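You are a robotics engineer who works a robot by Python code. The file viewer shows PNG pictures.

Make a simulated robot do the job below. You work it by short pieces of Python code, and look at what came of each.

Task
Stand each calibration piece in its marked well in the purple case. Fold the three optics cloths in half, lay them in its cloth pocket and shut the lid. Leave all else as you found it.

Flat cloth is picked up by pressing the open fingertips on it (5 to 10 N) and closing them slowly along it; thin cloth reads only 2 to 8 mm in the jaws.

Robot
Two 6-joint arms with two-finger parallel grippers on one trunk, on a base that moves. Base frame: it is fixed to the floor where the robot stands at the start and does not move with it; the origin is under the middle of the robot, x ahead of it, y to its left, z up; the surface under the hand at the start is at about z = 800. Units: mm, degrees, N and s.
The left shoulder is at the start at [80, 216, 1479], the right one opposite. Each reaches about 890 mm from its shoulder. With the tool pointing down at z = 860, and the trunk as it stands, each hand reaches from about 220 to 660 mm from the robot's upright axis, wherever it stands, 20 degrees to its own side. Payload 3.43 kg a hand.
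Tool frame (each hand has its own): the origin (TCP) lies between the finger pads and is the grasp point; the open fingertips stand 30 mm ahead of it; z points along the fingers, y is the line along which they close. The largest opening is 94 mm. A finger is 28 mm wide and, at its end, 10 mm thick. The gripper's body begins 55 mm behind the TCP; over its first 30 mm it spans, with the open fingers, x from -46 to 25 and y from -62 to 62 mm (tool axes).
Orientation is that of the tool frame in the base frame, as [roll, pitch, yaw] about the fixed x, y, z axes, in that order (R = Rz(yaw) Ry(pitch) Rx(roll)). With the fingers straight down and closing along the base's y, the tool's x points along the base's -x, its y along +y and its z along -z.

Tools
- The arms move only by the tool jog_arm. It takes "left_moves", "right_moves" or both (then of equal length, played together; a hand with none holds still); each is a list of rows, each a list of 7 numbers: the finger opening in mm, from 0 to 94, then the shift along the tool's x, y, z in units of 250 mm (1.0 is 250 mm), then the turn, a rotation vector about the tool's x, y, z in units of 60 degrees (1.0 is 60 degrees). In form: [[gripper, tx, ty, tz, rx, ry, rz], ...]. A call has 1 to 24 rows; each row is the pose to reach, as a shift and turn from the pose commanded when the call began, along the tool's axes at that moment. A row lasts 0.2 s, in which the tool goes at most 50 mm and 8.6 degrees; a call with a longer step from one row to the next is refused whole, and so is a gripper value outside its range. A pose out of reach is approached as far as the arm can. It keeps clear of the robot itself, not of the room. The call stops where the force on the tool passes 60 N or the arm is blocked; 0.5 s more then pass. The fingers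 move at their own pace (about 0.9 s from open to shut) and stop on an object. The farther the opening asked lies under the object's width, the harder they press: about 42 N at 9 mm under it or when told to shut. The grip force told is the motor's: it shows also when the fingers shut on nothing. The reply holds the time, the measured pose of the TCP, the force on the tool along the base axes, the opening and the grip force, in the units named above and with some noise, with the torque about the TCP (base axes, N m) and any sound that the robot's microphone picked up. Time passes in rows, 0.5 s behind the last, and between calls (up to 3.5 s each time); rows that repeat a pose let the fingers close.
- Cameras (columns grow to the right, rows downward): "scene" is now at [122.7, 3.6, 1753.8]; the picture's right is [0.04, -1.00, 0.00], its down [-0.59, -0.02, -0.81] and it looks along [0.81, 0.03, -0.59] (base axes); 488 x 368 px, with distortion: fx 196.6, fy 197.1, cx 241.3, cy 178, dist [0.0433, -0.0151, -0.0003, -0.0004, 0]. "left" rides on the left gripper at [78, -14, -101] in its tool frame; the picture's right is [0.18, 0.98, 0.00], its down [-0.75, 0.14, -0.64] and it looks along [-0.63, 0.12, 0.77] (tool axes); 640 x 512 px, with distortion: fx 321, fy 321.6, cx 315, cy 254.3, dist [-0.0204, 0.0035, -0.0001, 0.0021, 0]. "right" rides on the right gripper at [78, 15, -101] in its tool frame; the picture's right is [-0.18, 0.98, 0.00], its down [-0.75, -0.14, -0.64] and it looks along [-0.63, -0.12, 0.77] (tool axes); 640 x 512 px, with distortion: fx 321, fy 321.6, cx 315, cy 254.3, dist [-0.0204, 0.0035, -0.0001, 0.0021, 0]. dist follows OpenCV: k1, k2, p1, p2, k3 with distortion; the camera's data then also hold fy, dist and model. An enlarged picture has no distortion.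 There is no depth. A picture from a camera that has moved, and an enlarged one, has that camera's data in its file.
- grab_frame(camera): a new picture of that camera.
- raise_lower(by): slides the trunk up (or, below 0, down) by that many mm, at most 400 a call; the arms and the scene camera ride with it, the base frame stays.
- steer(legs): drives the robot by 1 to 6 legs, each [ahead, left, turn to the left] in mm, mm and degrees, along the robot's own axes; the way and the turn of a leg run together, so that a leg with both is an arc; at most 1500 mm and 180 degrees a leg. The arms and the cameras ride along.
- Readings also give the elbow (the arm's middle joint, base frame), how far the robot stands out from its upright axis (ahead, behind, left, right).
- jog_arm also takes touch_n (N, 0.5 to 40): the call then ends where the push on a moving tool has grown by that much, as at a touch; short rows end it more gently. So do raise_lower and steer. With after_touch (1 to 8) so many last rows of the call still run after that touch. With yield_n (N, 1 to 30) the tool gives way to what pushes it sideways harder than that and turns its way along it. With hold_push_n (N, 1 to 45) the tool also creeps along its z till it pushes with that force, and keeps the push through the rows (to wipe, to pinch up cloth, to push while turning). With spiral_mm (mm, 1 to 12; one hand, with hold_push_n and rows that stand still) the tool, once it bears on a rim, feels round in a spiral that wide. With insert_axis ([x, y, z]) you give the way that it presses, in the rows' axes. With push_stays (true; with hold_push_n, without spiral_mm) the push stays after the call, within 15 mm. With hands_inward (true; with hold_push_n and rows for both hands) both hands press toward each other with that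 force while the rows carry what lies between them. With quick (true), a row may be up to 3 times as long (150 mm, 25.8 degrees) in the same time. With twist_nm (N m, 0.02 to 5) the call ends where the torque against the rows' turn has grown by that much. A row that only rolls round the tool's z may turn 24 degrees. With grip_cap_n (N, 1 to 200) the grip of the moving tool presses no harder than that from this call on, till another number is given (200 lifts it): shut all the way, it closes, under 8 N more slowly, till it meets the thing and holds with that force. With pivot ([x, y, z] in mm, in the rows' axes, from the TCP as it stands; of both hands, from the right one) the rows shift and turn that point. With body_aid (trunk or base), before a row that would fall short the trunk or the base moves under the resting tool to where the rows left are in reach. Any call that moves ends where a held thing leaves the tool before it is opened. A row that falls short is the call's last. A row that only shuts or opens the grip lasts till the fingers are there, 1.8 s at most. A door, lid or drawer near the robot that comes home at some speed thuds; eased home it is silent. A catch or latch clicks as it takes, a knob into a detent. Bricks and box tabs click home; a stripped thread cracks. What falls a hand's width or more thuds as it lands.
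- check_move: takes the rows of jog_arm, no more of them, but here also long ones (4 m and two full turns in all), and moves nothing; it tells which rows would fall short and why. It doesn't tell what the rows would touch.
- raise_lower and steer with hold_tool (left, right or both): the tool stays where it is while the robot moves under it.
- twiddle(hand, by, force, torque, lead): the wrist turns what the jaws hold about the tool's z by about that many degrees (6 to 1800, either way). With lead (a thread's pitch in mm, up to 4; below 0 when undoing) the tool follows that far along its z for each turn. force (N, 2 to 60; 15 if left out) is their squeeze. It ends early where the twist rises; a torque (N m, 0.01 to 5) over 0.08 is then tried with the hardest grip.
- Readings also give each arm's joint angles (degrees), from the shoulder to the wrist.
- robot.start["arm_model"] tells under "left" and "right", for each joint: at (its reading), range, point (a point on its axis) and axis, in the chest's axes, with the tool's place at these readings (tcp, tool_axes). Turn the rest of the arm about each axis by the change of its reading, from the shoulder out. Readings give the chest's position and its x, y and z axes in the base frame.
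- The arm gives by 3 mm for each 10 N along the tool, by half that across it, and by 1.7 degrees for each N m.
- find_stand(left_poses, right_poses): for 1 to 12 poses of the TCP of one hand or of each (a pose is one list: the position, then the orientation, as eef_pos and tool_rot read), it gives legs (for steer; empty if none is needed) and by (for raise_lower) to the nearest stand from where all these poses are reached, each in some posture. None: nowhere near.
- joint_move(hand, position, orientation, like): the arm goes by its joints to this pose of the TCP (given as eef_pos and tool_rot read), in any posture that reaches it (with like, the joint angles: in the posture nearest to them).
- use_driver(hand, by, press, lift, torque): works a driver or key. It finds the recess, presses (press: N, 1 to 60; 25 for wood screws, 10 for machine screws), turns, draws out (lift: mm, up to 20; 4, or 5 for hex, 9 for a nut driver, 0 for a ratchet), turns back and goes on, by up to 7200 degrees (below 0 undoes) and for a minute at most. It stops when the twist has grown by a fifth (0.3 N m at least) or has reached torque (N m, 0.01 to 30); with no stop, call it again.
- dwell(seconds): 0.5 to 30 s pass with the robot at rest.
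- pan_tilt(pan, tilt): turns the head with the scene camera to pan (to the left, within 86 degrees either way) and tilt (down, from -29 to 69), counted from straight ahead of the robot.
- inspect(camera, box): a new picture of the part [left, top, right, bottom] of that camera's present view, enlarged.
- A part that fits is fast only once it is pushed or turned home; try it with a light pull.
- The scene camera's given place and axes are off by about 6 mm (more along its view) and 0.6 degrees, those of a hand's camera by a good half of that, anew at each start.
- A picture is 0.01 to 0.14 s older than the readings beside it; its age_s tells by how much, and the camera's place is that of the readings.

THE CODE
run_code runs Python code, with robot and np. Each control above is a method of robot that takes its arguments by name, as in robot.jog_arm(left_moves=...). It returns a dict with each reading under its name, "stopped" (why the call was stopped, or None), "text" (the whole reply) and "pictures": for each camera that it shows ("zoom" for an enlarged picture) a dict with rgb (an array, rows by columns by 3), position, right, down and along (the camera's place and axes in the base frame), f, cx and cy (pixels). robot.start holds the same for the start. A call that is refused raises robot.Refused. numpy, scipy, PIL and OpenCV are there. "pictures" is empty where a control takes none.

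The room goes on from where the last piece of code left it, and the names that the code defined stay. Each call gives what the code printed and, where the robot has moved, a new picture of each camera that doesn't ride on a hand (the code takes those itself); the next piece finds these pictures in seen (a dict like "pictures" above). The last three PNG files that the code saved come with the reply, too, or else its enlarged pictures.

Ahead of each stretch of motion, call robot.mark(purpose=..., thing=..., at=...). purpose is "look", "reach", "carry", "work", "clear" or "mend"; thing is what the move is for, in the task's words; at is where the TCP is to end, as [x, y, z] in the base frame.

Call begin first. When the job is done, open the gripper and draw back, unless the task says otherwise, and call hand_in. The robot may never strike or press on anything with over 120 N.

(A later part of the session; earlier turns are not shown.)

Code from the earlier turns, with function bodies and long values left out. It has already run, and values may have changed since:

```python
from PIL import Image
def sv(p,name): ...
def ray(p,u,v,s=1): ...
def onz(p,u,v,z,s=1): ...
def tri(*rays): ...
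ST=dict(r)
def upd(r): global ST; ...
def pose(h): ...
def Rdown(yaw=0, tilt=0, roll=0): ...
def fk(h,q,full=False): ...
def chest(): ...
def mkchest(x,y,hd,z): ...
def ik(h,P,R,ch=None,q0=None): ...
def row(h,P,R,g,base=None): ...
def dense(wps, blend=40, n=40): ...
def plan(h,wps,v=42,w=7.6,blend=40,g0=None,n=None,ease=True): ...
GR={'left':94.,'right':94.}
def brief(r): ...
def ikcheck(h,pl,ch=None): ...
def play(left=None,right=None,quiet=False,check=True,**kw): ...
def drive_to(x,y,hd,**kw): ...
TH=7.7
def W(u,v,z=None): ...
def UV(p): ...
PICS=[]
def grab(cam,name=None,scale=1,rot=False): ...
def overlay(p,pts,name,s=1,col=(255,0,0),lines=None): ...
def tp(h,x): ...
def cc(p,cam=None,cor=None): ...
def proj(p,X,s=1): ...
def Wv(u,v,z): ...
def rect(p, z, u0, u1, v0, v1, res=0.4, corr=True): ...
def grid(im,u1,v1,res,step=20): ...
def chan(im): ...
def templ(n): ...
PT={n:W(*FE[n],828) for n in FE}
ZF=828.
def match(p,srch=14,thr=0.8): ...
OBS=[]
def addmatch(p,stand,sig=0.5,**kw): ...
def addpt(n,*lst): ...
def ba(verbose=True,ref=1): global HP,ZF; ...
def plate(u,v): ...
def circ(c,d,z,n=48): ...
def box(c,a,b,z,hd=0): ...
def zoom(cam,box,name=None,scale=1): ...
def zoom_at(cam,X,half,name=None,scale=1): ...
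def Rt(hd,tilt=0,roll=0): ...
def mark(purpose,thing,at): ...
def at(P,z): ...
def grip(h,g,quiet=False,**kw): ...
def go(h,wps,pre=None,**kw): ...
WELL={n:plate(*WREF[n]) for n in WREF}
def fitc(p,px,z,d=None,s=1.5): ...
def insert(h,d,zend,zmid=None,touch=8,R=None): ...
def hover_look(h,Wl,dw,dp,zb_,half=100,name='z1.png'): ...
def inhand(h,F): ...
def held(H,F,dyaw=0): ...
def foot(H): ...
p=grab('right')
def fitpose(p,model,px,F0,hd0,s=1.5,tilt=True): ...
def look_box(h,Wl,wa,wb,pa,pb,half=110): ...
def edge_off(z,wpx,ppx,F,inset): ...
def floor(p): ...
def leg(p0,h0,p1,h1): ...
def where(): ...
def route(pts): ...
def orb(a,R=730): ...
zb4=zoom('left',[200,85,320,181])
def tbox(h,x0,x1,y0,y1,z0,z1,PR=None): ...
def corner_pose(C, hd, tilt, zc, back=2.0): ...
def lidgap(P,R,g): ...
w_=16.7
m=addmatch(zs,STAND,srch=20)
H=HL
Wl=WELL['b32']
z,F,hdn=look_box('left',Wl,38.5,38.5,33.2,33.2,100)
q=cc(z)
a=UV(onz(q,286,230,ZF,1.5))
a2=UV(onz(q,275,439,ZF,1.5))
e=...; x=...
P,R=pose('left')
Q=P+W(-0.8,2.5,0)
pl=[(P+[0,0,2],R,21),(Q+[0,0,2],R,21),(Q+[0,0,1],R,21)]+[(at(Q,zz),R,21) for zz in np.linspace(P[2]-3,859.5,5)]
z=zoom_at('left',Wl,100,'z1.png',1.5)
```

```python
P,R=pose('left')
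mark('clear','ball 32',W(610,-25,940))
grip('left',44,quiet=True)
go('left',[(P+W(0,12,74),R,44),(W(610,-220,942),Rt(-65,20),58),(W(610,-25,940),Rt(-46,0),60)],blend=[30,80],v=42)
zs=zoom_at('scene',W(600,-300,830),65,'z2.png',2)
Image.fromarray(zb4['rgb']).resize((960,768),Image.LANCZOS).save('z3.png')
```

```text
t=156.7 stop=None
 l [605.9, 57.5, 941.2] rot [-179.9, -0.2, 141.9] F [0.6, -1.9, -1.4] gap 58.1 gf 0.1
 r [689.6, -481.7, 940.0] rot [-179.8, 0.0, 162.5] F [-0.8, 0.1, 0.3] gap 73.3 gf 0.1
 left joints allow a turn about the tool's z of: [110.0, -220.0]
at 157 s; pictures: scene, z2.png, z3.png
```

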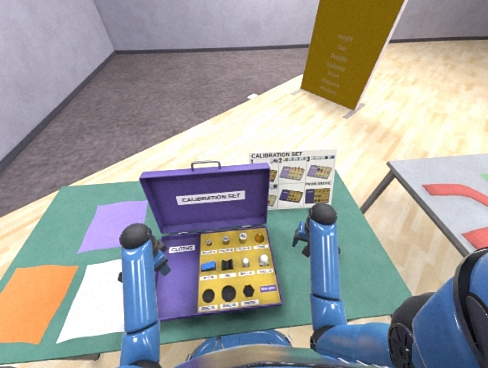

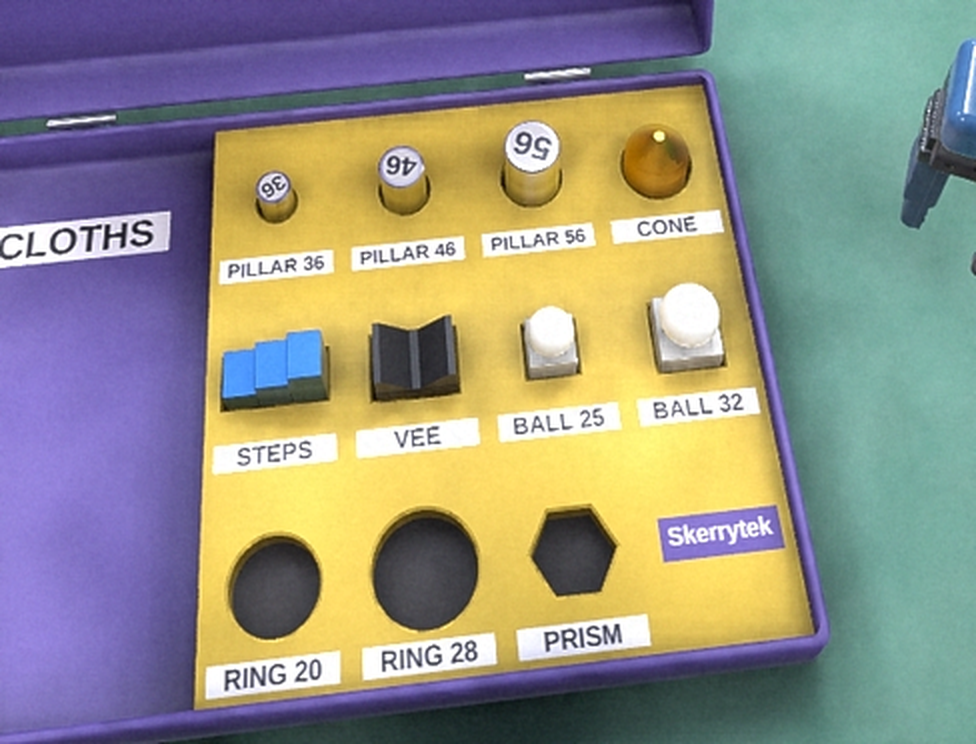

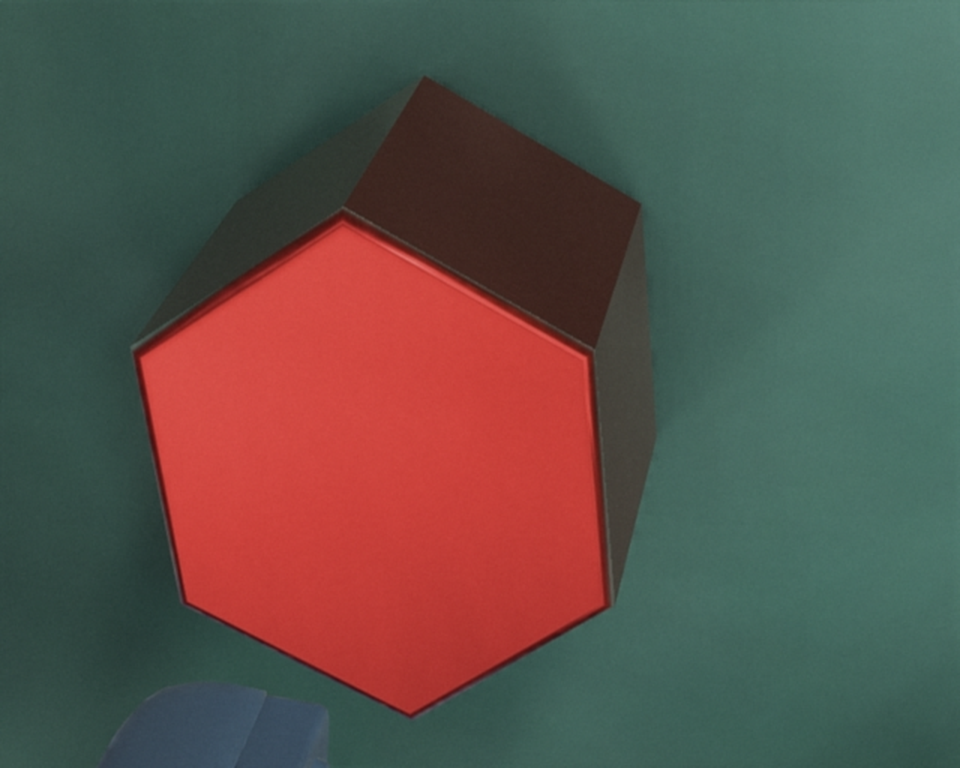

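```python
ZT=801.0
C=at(PT['r28top'],ZT)
mark('reach','ring 20',at(C,847.8))
go('right',[(at(C,925)+W(0,15,0),Rt(8),68),(at(C,885),Rt(15),68)],blend=35,v=36)
z=zoom_at('right',at(C,820),110)
overlay(cc(z),None,'z1.png',1.5,lines=[circ(C,44,ZT),circ(C,44,ZT+30),circ(C,20,ZT+30)])
```

```text
t=158.8 stop=None
 l [606.4, 57.2, 941.2] rot [180.0, -0.2, 141.8] F [0.6, -1.9, -1.3] gap 58.1 gf 0.0
 r [716.8, -632.7, 884.5] rot [-180.0, -0.1, -157.5] F [0.6, 0.7, -0.6] gap 67.6 gf 0.0
 right joints allow a turn about the tool's z of: [220.0, -120.0]
at 159 s; pictures: scene, z1.png
```

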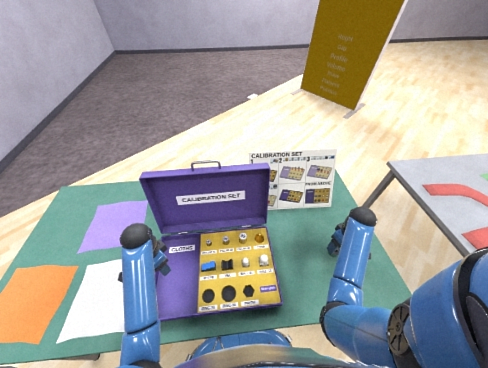

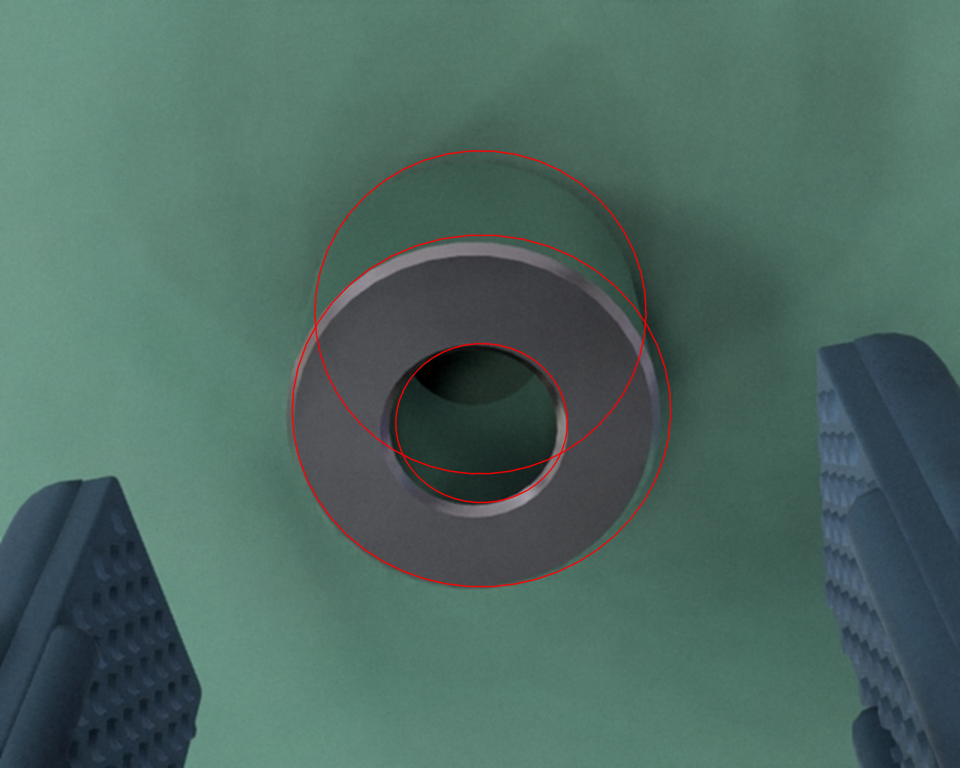

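```python
c=fitc(z,[(286,415),(330,305),(470,241),(600,290),(661,410),(600,545),(470,588),(340,535)],ZT+29.5); print(UV(c[0]),c[1:])
C=at(c[0],ZT)
go('right',[(at(C,847.8),Rt(15),66)],v=20,quiet=True)
r=grip('right',32); assert r['right_finger_gap']>40
H=inhand('right',C); Wl=WELL['r20']
mark('carry','ring 20',at(Wl,862))
wps=[(*held(H,at(C,872),0),32),(*held(H,W(520,-470,876),10),32),(*held(H,at(Wl,872),22),32),(*held(H,at(Wl,ZF+6),22),32)]
go('right',wps,blend=[35,90,20],v=46)
z,P=hover_look('right',Wl,49,44,46,130); F=foot(H)
```

```text
[ 626.7 -724.1  830.5] (np.float64(43.68532798876687), np.float64(0.20107611411862436))
t=160.8 stop=None
 l [606.3, 57.2, 941.2] rot [180.0, -0.2, 141.8] F [0.6, -1.9, -1.4] gap 58.1 gf 0.1
 r [718.5, -633.5, 848.0] rot [-179.9, -0.1, -157.1] F [0.4, 2.1, 2.2] gap 42.9 gf 41.5
 right joints allow a turn about the tool's z of: [220.0, -120.0]
t=164.4 stop=None
 l [606.5, 56.9, 941.2] rot [180.0, -0.2, 141.8] F [1.0, -1.5, -0.8] gap 58.1 gf 0.1
 r [533.1, -116.8, 885.7] rot [-179.9, 0.1, -135.2] F [0.0, 0.1, -2.4] gap 42.9 gf 41.8
 right joints allow a turn about the tool's z of: [150.0, -190.0]
{'f010': (-0.4, -8.1), 'f011': (-0.4, 0.4), 'f020': (-0.5, 0.4), 'f100': (-0.2, 0.2), 'f110': (-0.3, 0.3), 'f111': (-0.2, 0.5), 'f200': (0.0, 0.2), 'f201': (-0.0, 0.2)}
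at 164 s; pictures: scene, z1.png
```

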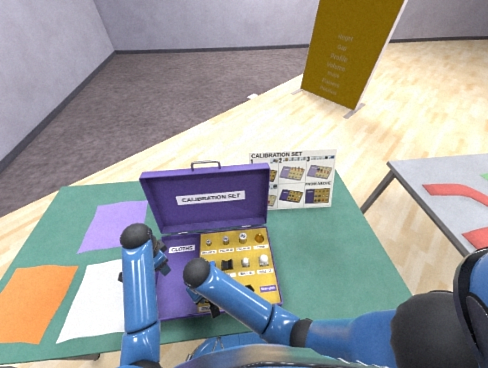

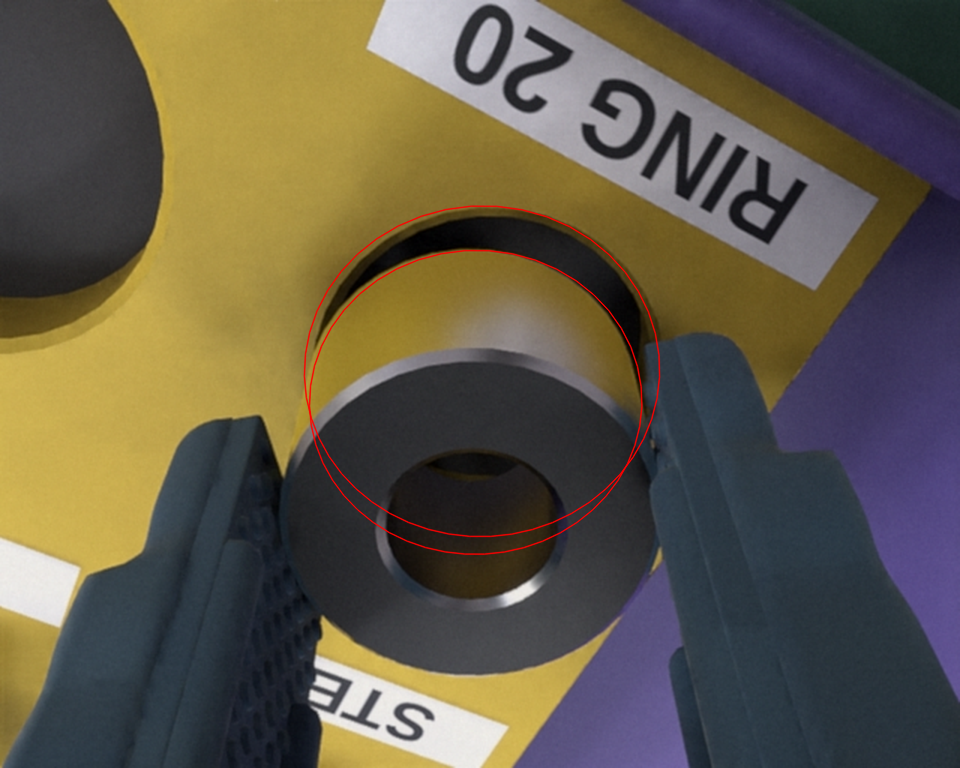

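```python
OBS[:]=[o for o in OBS if not(o[0] is PICS[-1] and o[2]=='f010')]
c1=fitc(z,[(312,335),(345,272),(410,222),(490,208),(570,228),(625,275),(655,335)],ZF)
c2=fitc(z,[(320,335),(370,280),(470,250),(560,278),(625,345)],F[2]+1,43.7)
print(UV(c1[0]),c1[1:],UV(c2[0]),c2[1:],'model',UV(Wl),'foot',UV(F))
r=insert('right',(c1[0]-c2[0])*0.75,857.5)
print(UV(foot(H))); assert foot(H)[2]<818
P,R=pose('right')
mark('clear','ring 20',W(622,-320,940))
grip('right',53,quiet=True)
go('right',[(at(P,938),R,53),(W(622,-320,942),Rt(10),76)],blend=30,v=40)
zs=zoom_at('scene',W(560,-250,830),65,'z2.png',2)
```

```text
[ 512.2 -186.1  831.1] (np.float64(48.419048084162704), np.float64(0.10869991236872778)) [ 512.9 -187.9  839.7] (43.7, np.float64(0.3006659540089025)) model [ 512.3 -186.3  831.1] foot [ 512.4 -187.3  838.7]
t=166.5 stop=stopped in row 7 (right hand): the force on the tool changed by as much as was asked; the commanded pose now lies on the row's line, as far along as the tool got
 l [606.6, 57.5, 940.9] rot [180.0, -0.2, 141.8] F [0.7, -1.5, -0.3] gap 58.1 gf 0.0
 r [532.7, -114.2, 862.0] rot [-179.9, 0.1, -135.2] F [-0.8, -0.3, -1.1] gap 42.9 gf 42.5
 right joints allow a turn about the tool's z of: [150.0, -190.0] | stopped in row 7 (right hand): the force on the tool changed by as much as was asked; the commanded pose now lies on the row's line, as far along as the tool got
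[ 512.3 -184.7  815. ]
t=169.5 stop=None
 l [606.4, 57.2, 941.1] rot [180.0, -0.2, 141.8] F [0.7, -1.3, -0.5] gap 58.1 gf 0.0
 r [659.1, -234.7, 941.7] rot [179.8, -0.1, -162.1] F [0.2, 1.0, 1.0] gap 74.5 gf 0.1
 right joints allow a turn about the tool's z of: [150.0, -190.0]
at 169 s; pictures: scene, z2.png
```

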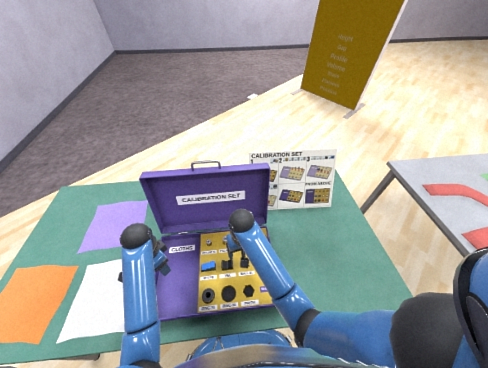

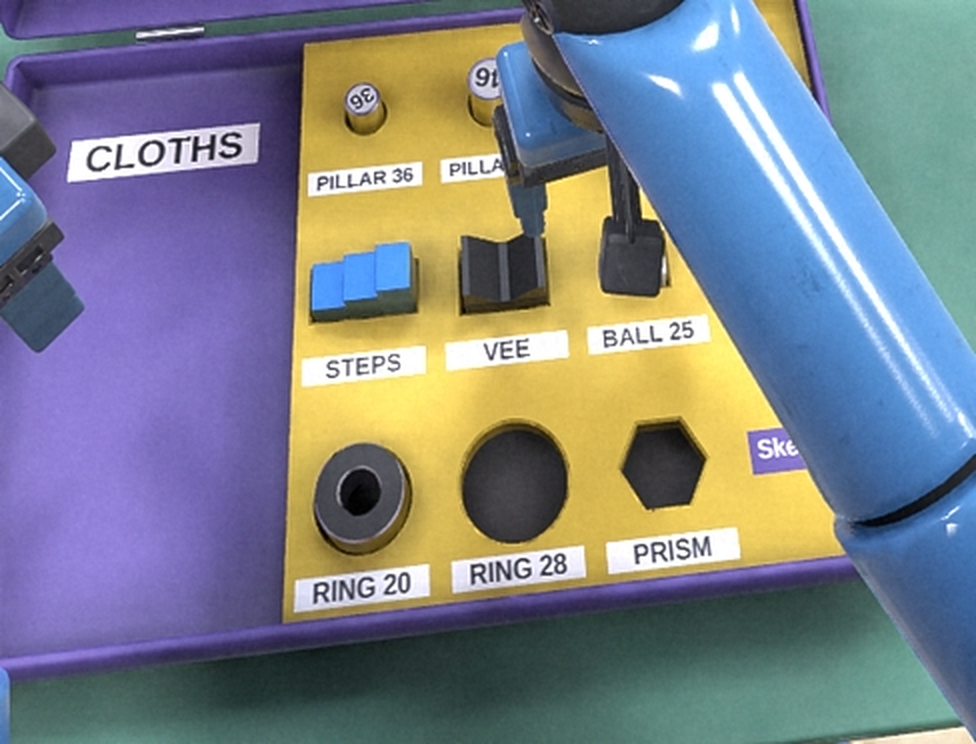

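```python
mark('reach','prism and ring 28',W(1046,-237,848))
r=route([orb(0),orb(90),orb(180),(1470,25,-180)])
STAND=4
CP=W(1046.6,-236.7,ZT); CR=W(1030,45,ZT)
zl=zoom_at('left',at(CP,820),90); zr=zoom_at('right',at(CR,820),110)
def hexa(c,af,z,hd): 
    a=np.radians(TH+hd+60*np.arange(7)); return np.c_[c[0]+af/np.sqrt(3)*np.cos(a),c[1]+af/np.sqrt(3)*np.sin(a),np.full(7,z)]
overlay(cc(zl),None,'z1.png',1.5,lines=[hexa(CP,37,ZT,12.6),hexa(CP,37,ZT+37,12.6)])
overlay(cc(zr),None,'z2.png',1.5,lines=[circ(CR,52,ZT),circ(CR,52,ZT+30)])
```

```text
t=189.9 stop=None
 l [1097.5, -40.9, 940.3] rot [-179.8, -0.1, -38.7] F [-0.4, -2.3, -0.8] gap 58.1 gf 0.0
 r [1047.3, 251.0, 942.4] rot [-179.9, -0.1, 17.5] F [1.2, -0.6, 1.5] gap 74.5 gf 0.1
 cut short: leg 2, 3
(array([1478.2,   75.4]), np.float64(-178.47032582357934))
at 190 s; pictures: scene, z1.png, z2.png
```

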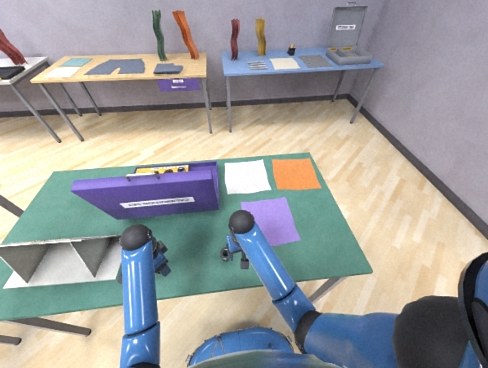

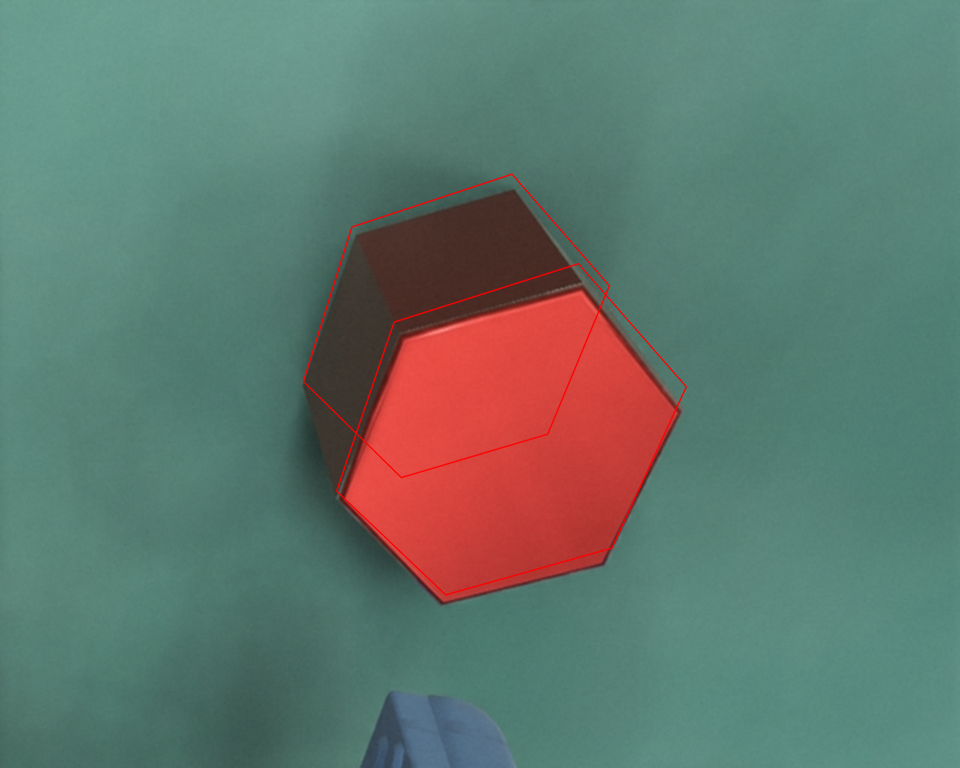

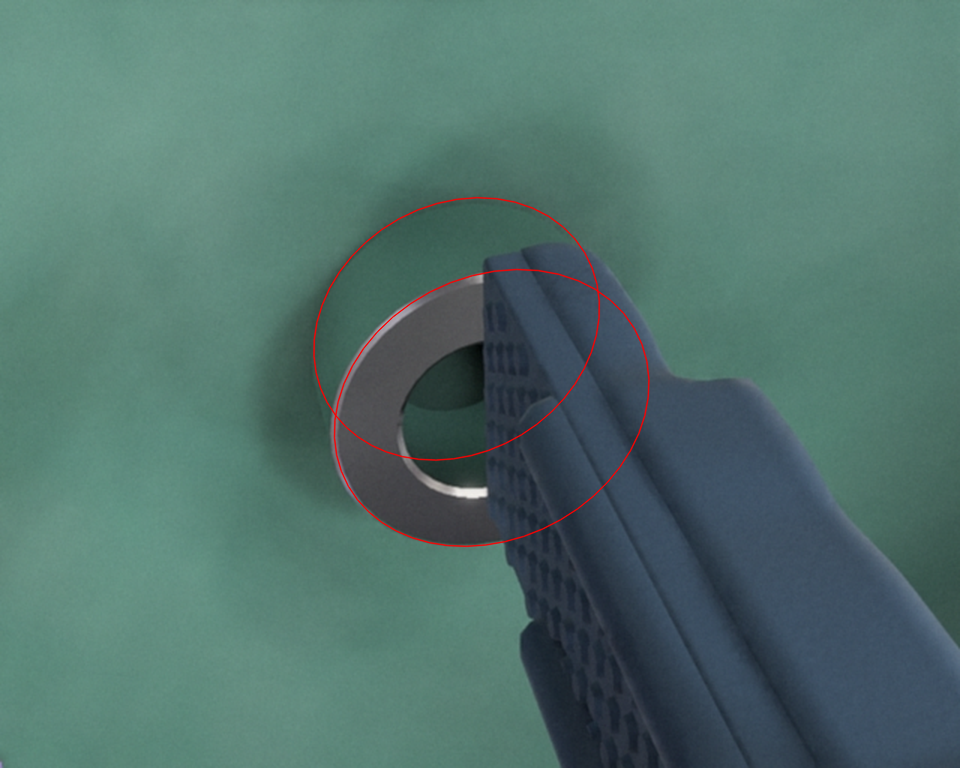

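```python
q=cc(zl); tpx=[(398,333),(581,284),(681,411),(604,565),(442,604),(336,497)]
for zt in (836,838,840):
    X=np.array([UV(onz(q,u,v,zt,1.5)) for u,v in tpx]); c=X.mean(0); d=X-c
    print(zt,c,np.linalg.norm(d,axis=1).mean()*np.sqrt(3),np.degrees(np.arctan2(d[:,1],d[:,0]))%60,X[:2,:2].ravel())
print([UV(onz(q,u,v,ZT,1.5)) for u,v in((356,236),(514,190))])
X,e=tri(ray(q,398,333,1.5),ray(cc(zb4),343,207,1.5)); print(UV(X),e)
X,e=tri(ray(q,581,284,1.5),ray(cc(zb4),595,348,1.5)); print(UV(X),e)
c=fitc(zr,[(482,275),(420,297),(365,345),(332,425),(355,500),(420,540),(495,543)],ZT+29.5); print(UV(c[0]),c[1:])
```

```text
836 [1043.9 -235.7  836. ] 36.979363419224164 [10.6 10.7  9.7 10.4 11.3  9.9] [1065.2 -231.8 1057.8 -251.9]
838 [1045.  -235.8  838. ] 36.619454707727634 [10.6 10.7  9.7 10.4 11.3  9.9] [1066.  -231.8 1058.7 -251.8]
840 [1046.  -235.8  840. ] 36.25954599623114 [10.6 10.7  9.7 10.4 11.3  9.9] [1066.8 -231.9 1059.6 -251.6]
[array([1066., -232.,  801.]), array([1059. , -251.8,  801. ])]
[1065.7 -232.   836.1] [0.5, 0.5]
[1058.7 -252.1  836.5] [0.7, 0.7]
[1029.5   45.3  830.5] (np.float64(51.72093526299911), np.float64(0.1372962272152236))
at 190 s; pictures: none, as the robot has not moved
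```

```python
CP=W(1044.9,-235.8,ZT); hp=130.4; CR=W(1029.5,45.3,ZT)
mark('reach','prism and ring 28',at(CP,853.5))
wl=[(at(CP,905),Rt(hp),60),(at(CP,853.5),Rt(hp),58)]; wr=[(at(CR,898),Rt(190),74),(at(CR,848),Rt(190),74)]
n=max(len(plan('left',wl,v=26,blend=22)),len(plan('right',wr,v=26,blend=22)))
play(left=plan('left',wl,n=n,blend=22),right=plan('right',wr,n=n,blend=22),quiet=True)
r=upd(robot.jog_arm(left_moves=[[25.,0,0,0,0,0,0]],right_moves=[[40.,0,0,0,0,0,0]])); GR['left']=25; GR['right']=40; brief(r)
zl=zoom_at('left',at(CP,820),130); zr=zoom_at('right',at(CR,820),150)
overlay(cc(zl),None,'z1.png',1.5,lines=[hexa(CP,36.7,ZT,10.4),hexa(CP,36.7,ZT+36,10.4)])
overlay(cc(zr),None,'z2.png',1.5,lines=[circ(CR,51.7,ZT),circ(CR,51.7,ZT+29.5)])
```

```text
t=192.7 stop=None
 l [1067.1, -91.4, 854.1] rot [179.9, -0.1, -41.8] F [-0.3, 0.3, 1.8] gap 35.7 gf 42.4
 r [1013.7, 185.1, 847.8] rot [179.9, 0.0, 17.5] F [0.4, -2.3, 2.1] gap 51.3 gf 42.1
 left joints allow a turn about the tool's z of: [100.0, -230.0] | right joints allow a turn about the tool's z of: [140.0, -190.0]
at 193 s; pictures: scene, z1.png, z2.png
```

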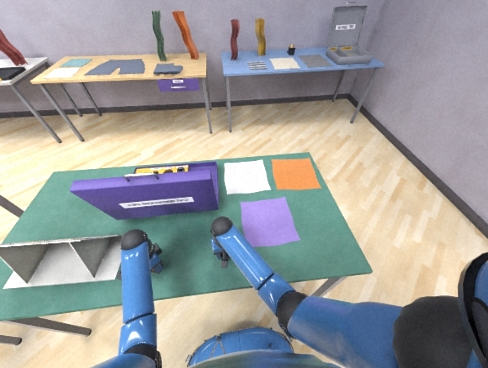

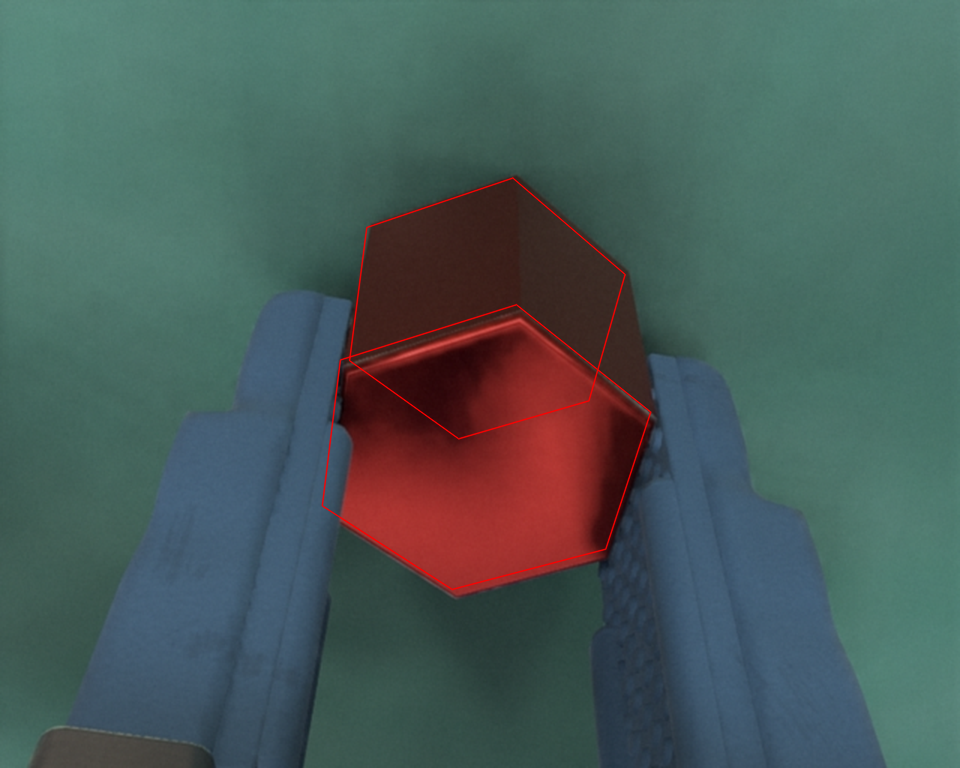

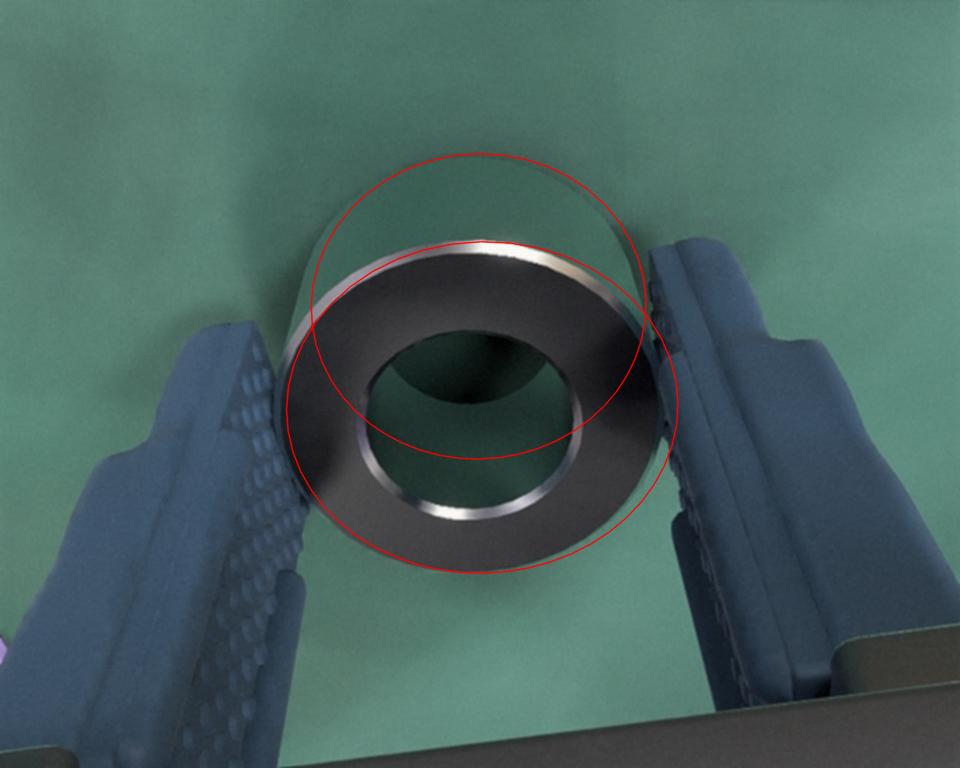

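```python
P,R=pose('right')
HL=inhand('left',CP); HR=inhand('right',CR+R@np.array([0,-1.2,0]))
mark('carry','ring 28 and prism',at(WELL['r28'],862))
wl=[(*held(HL,W(1060,-225,886)),25)]; wr=[(*held(HR,W(1075,60,890)),40)]
play(left=plan('left',wl,n=5),right=plan('right',wr,n=5),quiet=True)
zcl7=zoom('scene',[215,145,330,255])
r=route([orb(180),orb(90),orb(0),(170,-150,0)])
STAND=5
```

```text
t=212.3 stop=None
 l [595.5, 210.3, 939.8] rot [179.9, -0.1, 138.5] F [0.7, 2.1, -2.1] gap 35.3 gf 41.7
 r [620.5, -73.3, 937.0] rot [179.9, -0.1, -162.2] F [0.0, -0.9, -3.0] gap 51.3 gf 42.0
 cut short: leg 2, 3
(array([ 201.7, -171.2]), np.float64(1.8904288240925782))
at 212 s; pictures: scene, 309_zoom.png
```

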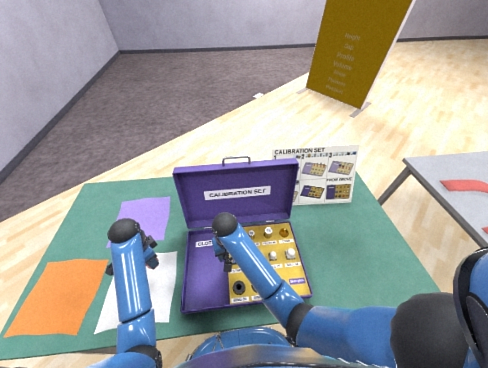

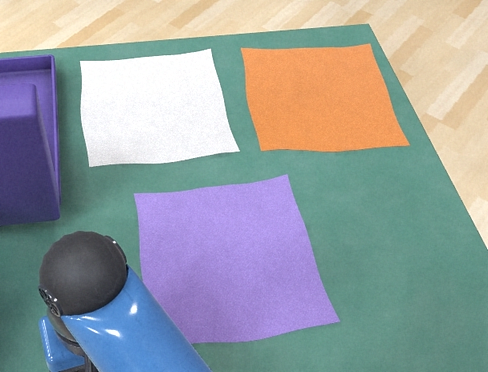

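```python
H=HR; Wl=WELL['r28']; dy=38-190
mark('carry','ring 28',at(Wl,862))
go('right',[(*held(H,at(Wl,884),dy),40),(*held(H,at(Wl,ZF+6),dy),40)],blend=22,v=38)
z,P=hover_look('right',Wl,56.5,51.7,46,150); F=foot(H)
```

```text
t=214.1 stop=None
 l [595.4, 211.4, 939.4] rot [179.9, -0.1, 138.5] F [1.5, 2.0, -2.4] gap 35.3 gf 42.4
 r [543.4, -190.5, 883.4] rot [179.8, 0.0, -134.2] F [0.6, -0.2, -2.6] gap 51.3 gf 42.2
 right joints allow a turn about the tool's z of: [180.0, -160.0]
{'f101': (0.0, -0.0), 'f110': (0.2, -0.0), 'f120': (-0.0, -0.1), 'f121': (-0.0, 0.3), 'f200': (0.2, -0.1), 'f201': (0.2, -0.0), 'f210': (0.2, 0.0), 'f211': (0.2, 0.0)}
at 214 s; pictures: scene, z1.png
```

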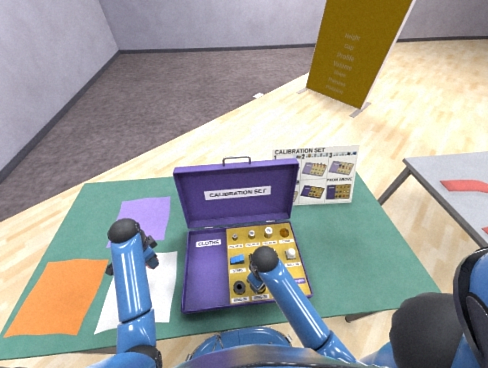

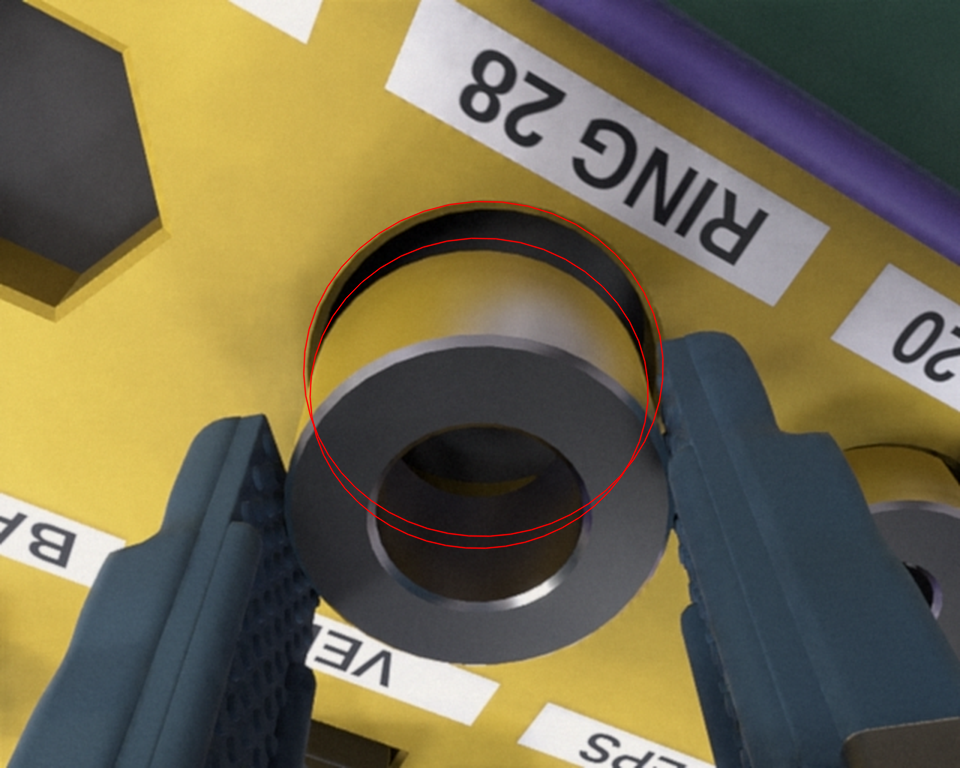

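```python
c1=fitc(z,[(306,345),(335,275),(405,218),(487,201),(570,222),(630,275),(662,350)],ZF)
c2=fitc(z,[(318,345),(375,280),(478,250),(570,277),(635,345)],F[2]+1,51.7)
print(UV(c1[0]),c1[1:],UV(c2[0]),c2[1:],'model',UV(Wl),'foot',UV(F))
r=insert('right',(c1[0]-c2[0])*0.7,857.5)
print(UV(foot(H))); assert foot(H)[2]<818
P,R=pose('right')
mark('clear','ring 28',W(580,-500,940))
grip('right',60,quiet=True)
go('right',[(at(P,938),R,60),(W(580,-500,942),Rt(50),56)],blend=30,v=42,quiet=True)
H=HL; Wl=WELL['prism']; dy=329.7-130.4
mark('carry','prism',at(Wl,868))
go('left',[(*held(H,at(Wl,884),dy),25),(*held(H,at(Wl,ZF+6),dy),25)],blend=25,v=44)
p=grab('left'); m=addmatch(p,STAND); print({n:(round(float(a[2]),1),round(float(a[3]),1)) for n,a in m.items()})
z=zoom_at('left',Wl,130); F=foot(H); P,R=pose('left'); hdn=np.degrees(np.arctan2(-R[1,0],-R[0,0]))-TH
overlay(cc(z),None,'z1.png',1.5,lines=[hexa(Wl,42,ZF,29.7),hexa(F,36.7,F[2],hdn)])
```

```text
[ 512.1 -261.2  831.1] (np.float64(56.32116840083864), np.float64(0.2341535134859427)) [ 514.5 -261.3  837.6] (51.7, np.float64(0.40107816546847985)) model [ 512.1 -261.2  831.1] foot [ 512.4 -260.5  836.6]
t=216.2 stop=stopped in row 7 (right hand): the force on the tool changed by as much as was asked; the commanded pose now lies on the row's line, as far along as the tool got
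 l [594.9, 211.2, 939.6] rot [179.9, -0.1, 138.5] F [1.4, 1.6, -1.7] gap 35.3 gf 41.6
 r [541.5, -190.3, 861.8] rot [179.8, 0.0, -134.2] F [0.3, 0.7, -0.7] gap 51.3 gf 42.2
 right joints allow a turn about the tool's z of: [180.0, -160.0] | stopped in row 7 (right hand): the force on the tool changed by as much as was asked; the commanded pose now lies on the row's line, as far along as the tool got
[ 510.6 -260.1  815. ]
Traceback (most recent call last):
  File "code66", line 13, in <module>
    go('left',[(*held(H,at(Wl,884),dy),25),(*held(H,at(Wl,ZF+6),dy),25)],blend=25,v=44)
    ~~^^^^^^^^^^^^^^^^^^^^^^^^^^^^^^^^^^^^^^^^^^^^^^^^^^^^^^^^^^^^^^^^^^^^^^^^^^^^^^^^^
  File "code19", line 14, in go
    return play(**{h:pl},**kw)
  File "code9", line 58, in play
    if 'every row is in reach' not in t: raise RuntimeError(t)
                                         ^^^^^^^^^^^^^^^^^^^^^
RuntimeError: left hand would fall short: row 12, 13, 14 (row 12: the arm would meet the robot's body; short by 33.0 mm and 1.0 degrees; no clear posture reaches the last pose from here; it does with the base -100.0 mm ahead and 0.0 to the left; it does with the tool turned by [-14.0, 6.0, 0.0] degrees about the base axes; with body_aid the robot looks for a place from which the rows are in reach)
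at 219 s; pictures: scene
```

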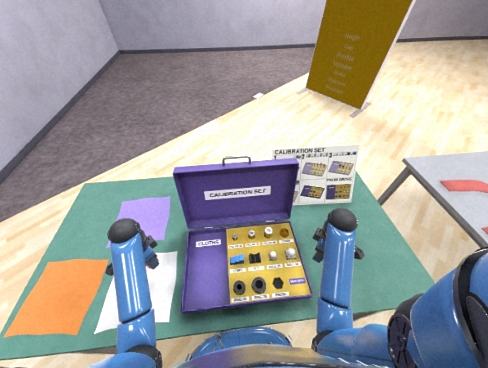

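```python
def rel2w(x,y,z):
    c,C=chest(); p=c+C@np.array([x,y,0.]); return at(p,z)
hr=where()[1]
def okpose(h,P,R):
    t=robot.check_move(**{h+'_moves':[row(h,P,R,GR[h])]})['text']
    return '.' if 'every row is in reach' in t else ('B' if 'body' in t.split(';')[0] else 'x')
for zz in (830,960):
    print('z',zz,'cols y = 100..-400')
    for x in (250,300,350,400,450,500,550):
        print(x,' '.join(okpose('left',rel2w(x,y,zz),Rt(hr-20)) for y in range(100,-401,-50)))
print(ST['clock'])
```

```text
z 830 cols y = 100..-400
250 . . . . B B B B B B B
300 . . . . . B B B B B B
350 . . . . . . . B B B B
400 . . . . . . . . B B B
450 . . . . . . . x x x x
500 . . . . . . x x x x x
550 . . . . . x x x x x x
z 960 cols y = 100..-400
250 x x x x x x x x x x x
300 x x x x x x x x x B B
350 x x x x x x x B B B B
400 x x x x x . . . x x x
450 x x . . . . . . B B B
500 . . . . . . . . x x x
550 . . . . . . . x x x x
219.4
at 219 s; pictures: scene
```

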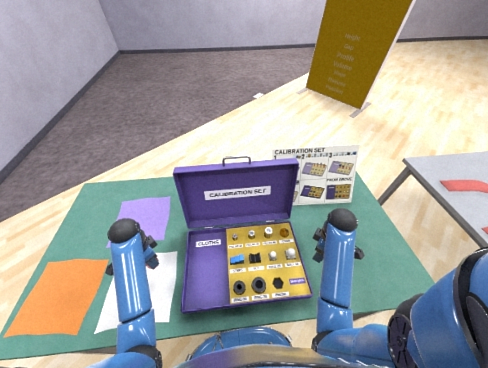

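```python
print(ST['chest position'],ST['trunk travel left (down, up)'])
mark('carry','prism',at(Wl,868))
route([(120,-171,0)])
go('left',[(*held(H,at(Wl,884),dy),25),(*held(H,at(Wl,ZF+6),dy),25)],blend=25,v=44)
p=grab('left'); m=addmatch(p,STAND); print({n:(round(float(a[2]),1),round(float(a[3]),1)) for n,a in m.items()})
z=zoom_at('left',Wl,130); F=foot(H); P,R=pose('left'); hdn=np.degrees(np.arctan2(-R[1,0],-R[0,0]))-TH
overlay(cc(z),None,'z1.png',1.5,lines=[hexa(Wl,42,ZF,29.7),hexa(F,36.7,F[2],hdn)])
```

```text
[223.1, -142.6, 1408.5] [-740.0, 100.0]
t=221.1 stop=None
 l [522.9, 187.9, 940.4] rot [179.8, 0.0, 136.6] F [0.3, 0.0, -1.5] gap 35.3 gf 41.8
 r [548.1, -442.8, 942.6] rot [-179.9, 0.1, -124.5] F [-1.4, -0.5, 0.1] gap 57.4 gf 0.0
(array([ 119.3, -170.9]), np.float64(0.0184575829894289))
t=224.1 stop=None
 l [554.8, -266.6, 889.7] rot [179.8, -0.2, 157.6] F [0.9, -0.5, 0.3] gap 35.3 gf 42.0
 r [549.7, -442.6, 941.9] rot [180.0, 0.0, -124.5] F [-0.2, 0.1, -0.5] gap 57.4 gf 0.1
 left joints allow a turn about the tool's z of: [190.0, -150.0]
{'f000': (-0.4, 0.2), 'f001': (-0.3, 0.2), 'f010': (-0.4, 0.2), 'f101': (-0.3, 0.4), 'f110': (-0.4, 0.2), 'f111': (-0.4, 0.4), 'f211': (-0.3, 0.5), 'f220': (-0.4, 0.4), 'f221': (-0.4, 0.4), 'f230': (-1.0, 0.4), 'f231': (-0.7, 0.4)}
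at 224 s; pictures: scene, z1.png
```

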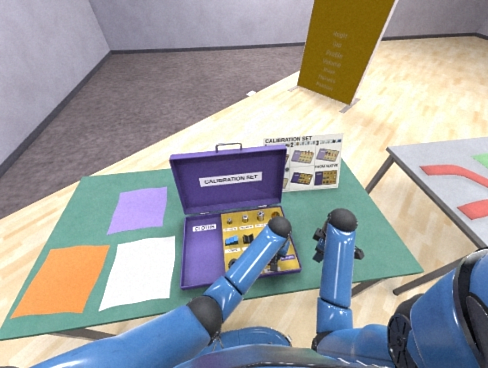

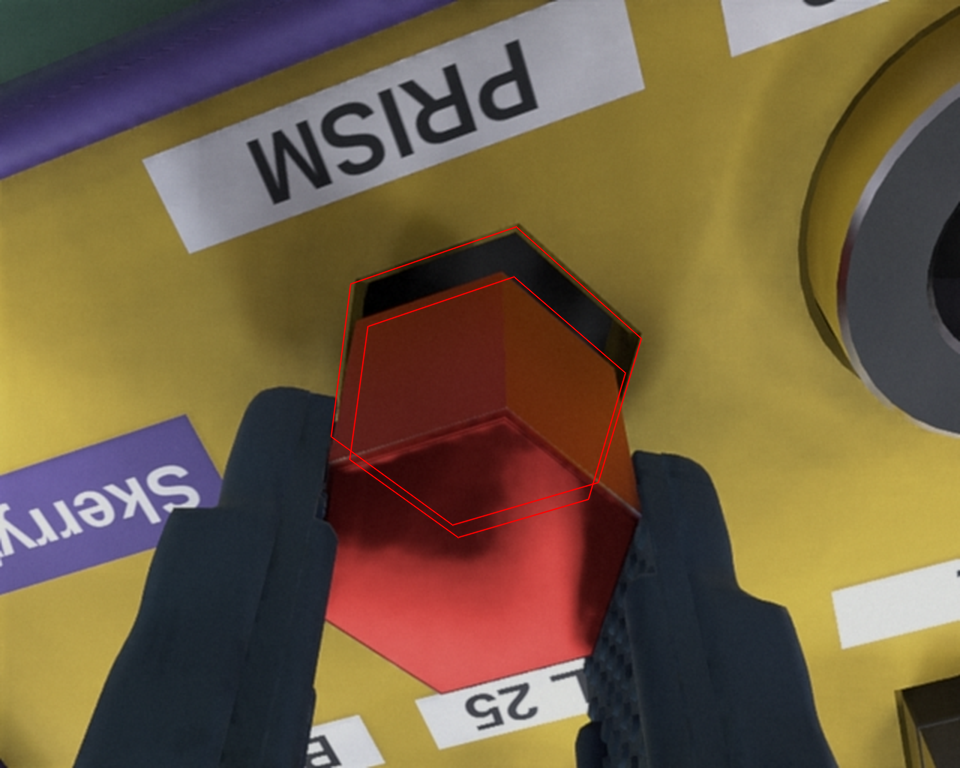

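```python
zcl8=zoom('scene',[0,175,200,335]); zw=zoom('scene',[88,228,188,318]); zo=zoom('scene',[5,235,120,328]); zli=zoom('scene',[100,180,180,240])
q=cc(z)
def hexc(px,zz):
    a,b,c=[onz(q,u,v,zz,1.5) for u,v in px]; d=UV(c-a); return a+c-b,np.degrees(np.arctan2(d[1],d[0])),np.linalg.norm(d)
w=hexc([(355,280),(518,224),(642,335)],ZF); pz=hexc([(355,321),(502,271),(615,369)],F[2]); print(UV(w[0]),w[1:],UV(pz[0]),pz[1:],UV(F),UV(Wl))
off=w[0]-pz[0]; print(UV(off))
r=insert('left',off*0.8,863.5)
print(UV(foot(H)))
zs=zoom_at('left',Wl,130,'z1.png',1.5)
Image.fromarray(grid(rect(zcl8,802,380,1060,-20,680,0.7),1060,680,0.7,50)).save('z2.png')
```

```text
[ 511.4 -335.2  831.1] (np.float64(59.50453726662983), np.float64(41.42502944656918)) [ 512.6 -337.5  836.6] (np.float64(59.667817251151966), np.float64(36.94895254091518)) [ 513.6 -336.2  836.6] [ 511.9 -335.9  831.1]
[-1.2  2.3 -5.5]
t=226.3 stop=stopped in row 7 (left hand): the force on the tool changed by as much as was asked; the commanded pose now lies on the row's line, as far along as the tool got
 l [554.1, -265.4, 868.1] rot [179.8, -0.2, 157.5] F [3.4, -0.3, 0.0] gap 35.3 gf 41.2
 r [549.5, -442.8, 941.9] rot [180.0, 0.0, -124.5] F [-0.6, -0.3, 0.4] gap 57.4 gf 0.1
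 left joints allow a turn about the tool's z of: [190.0, -150.0] | stopped in row 7 (left hand): the force on the tool changed by as much as was asked; the commanded pose now lies on the row's line, as far along as the tool got
[ 513.1 -334.9  815. ]
at 226 s; pictures: scene, z1.png, z2.png
```

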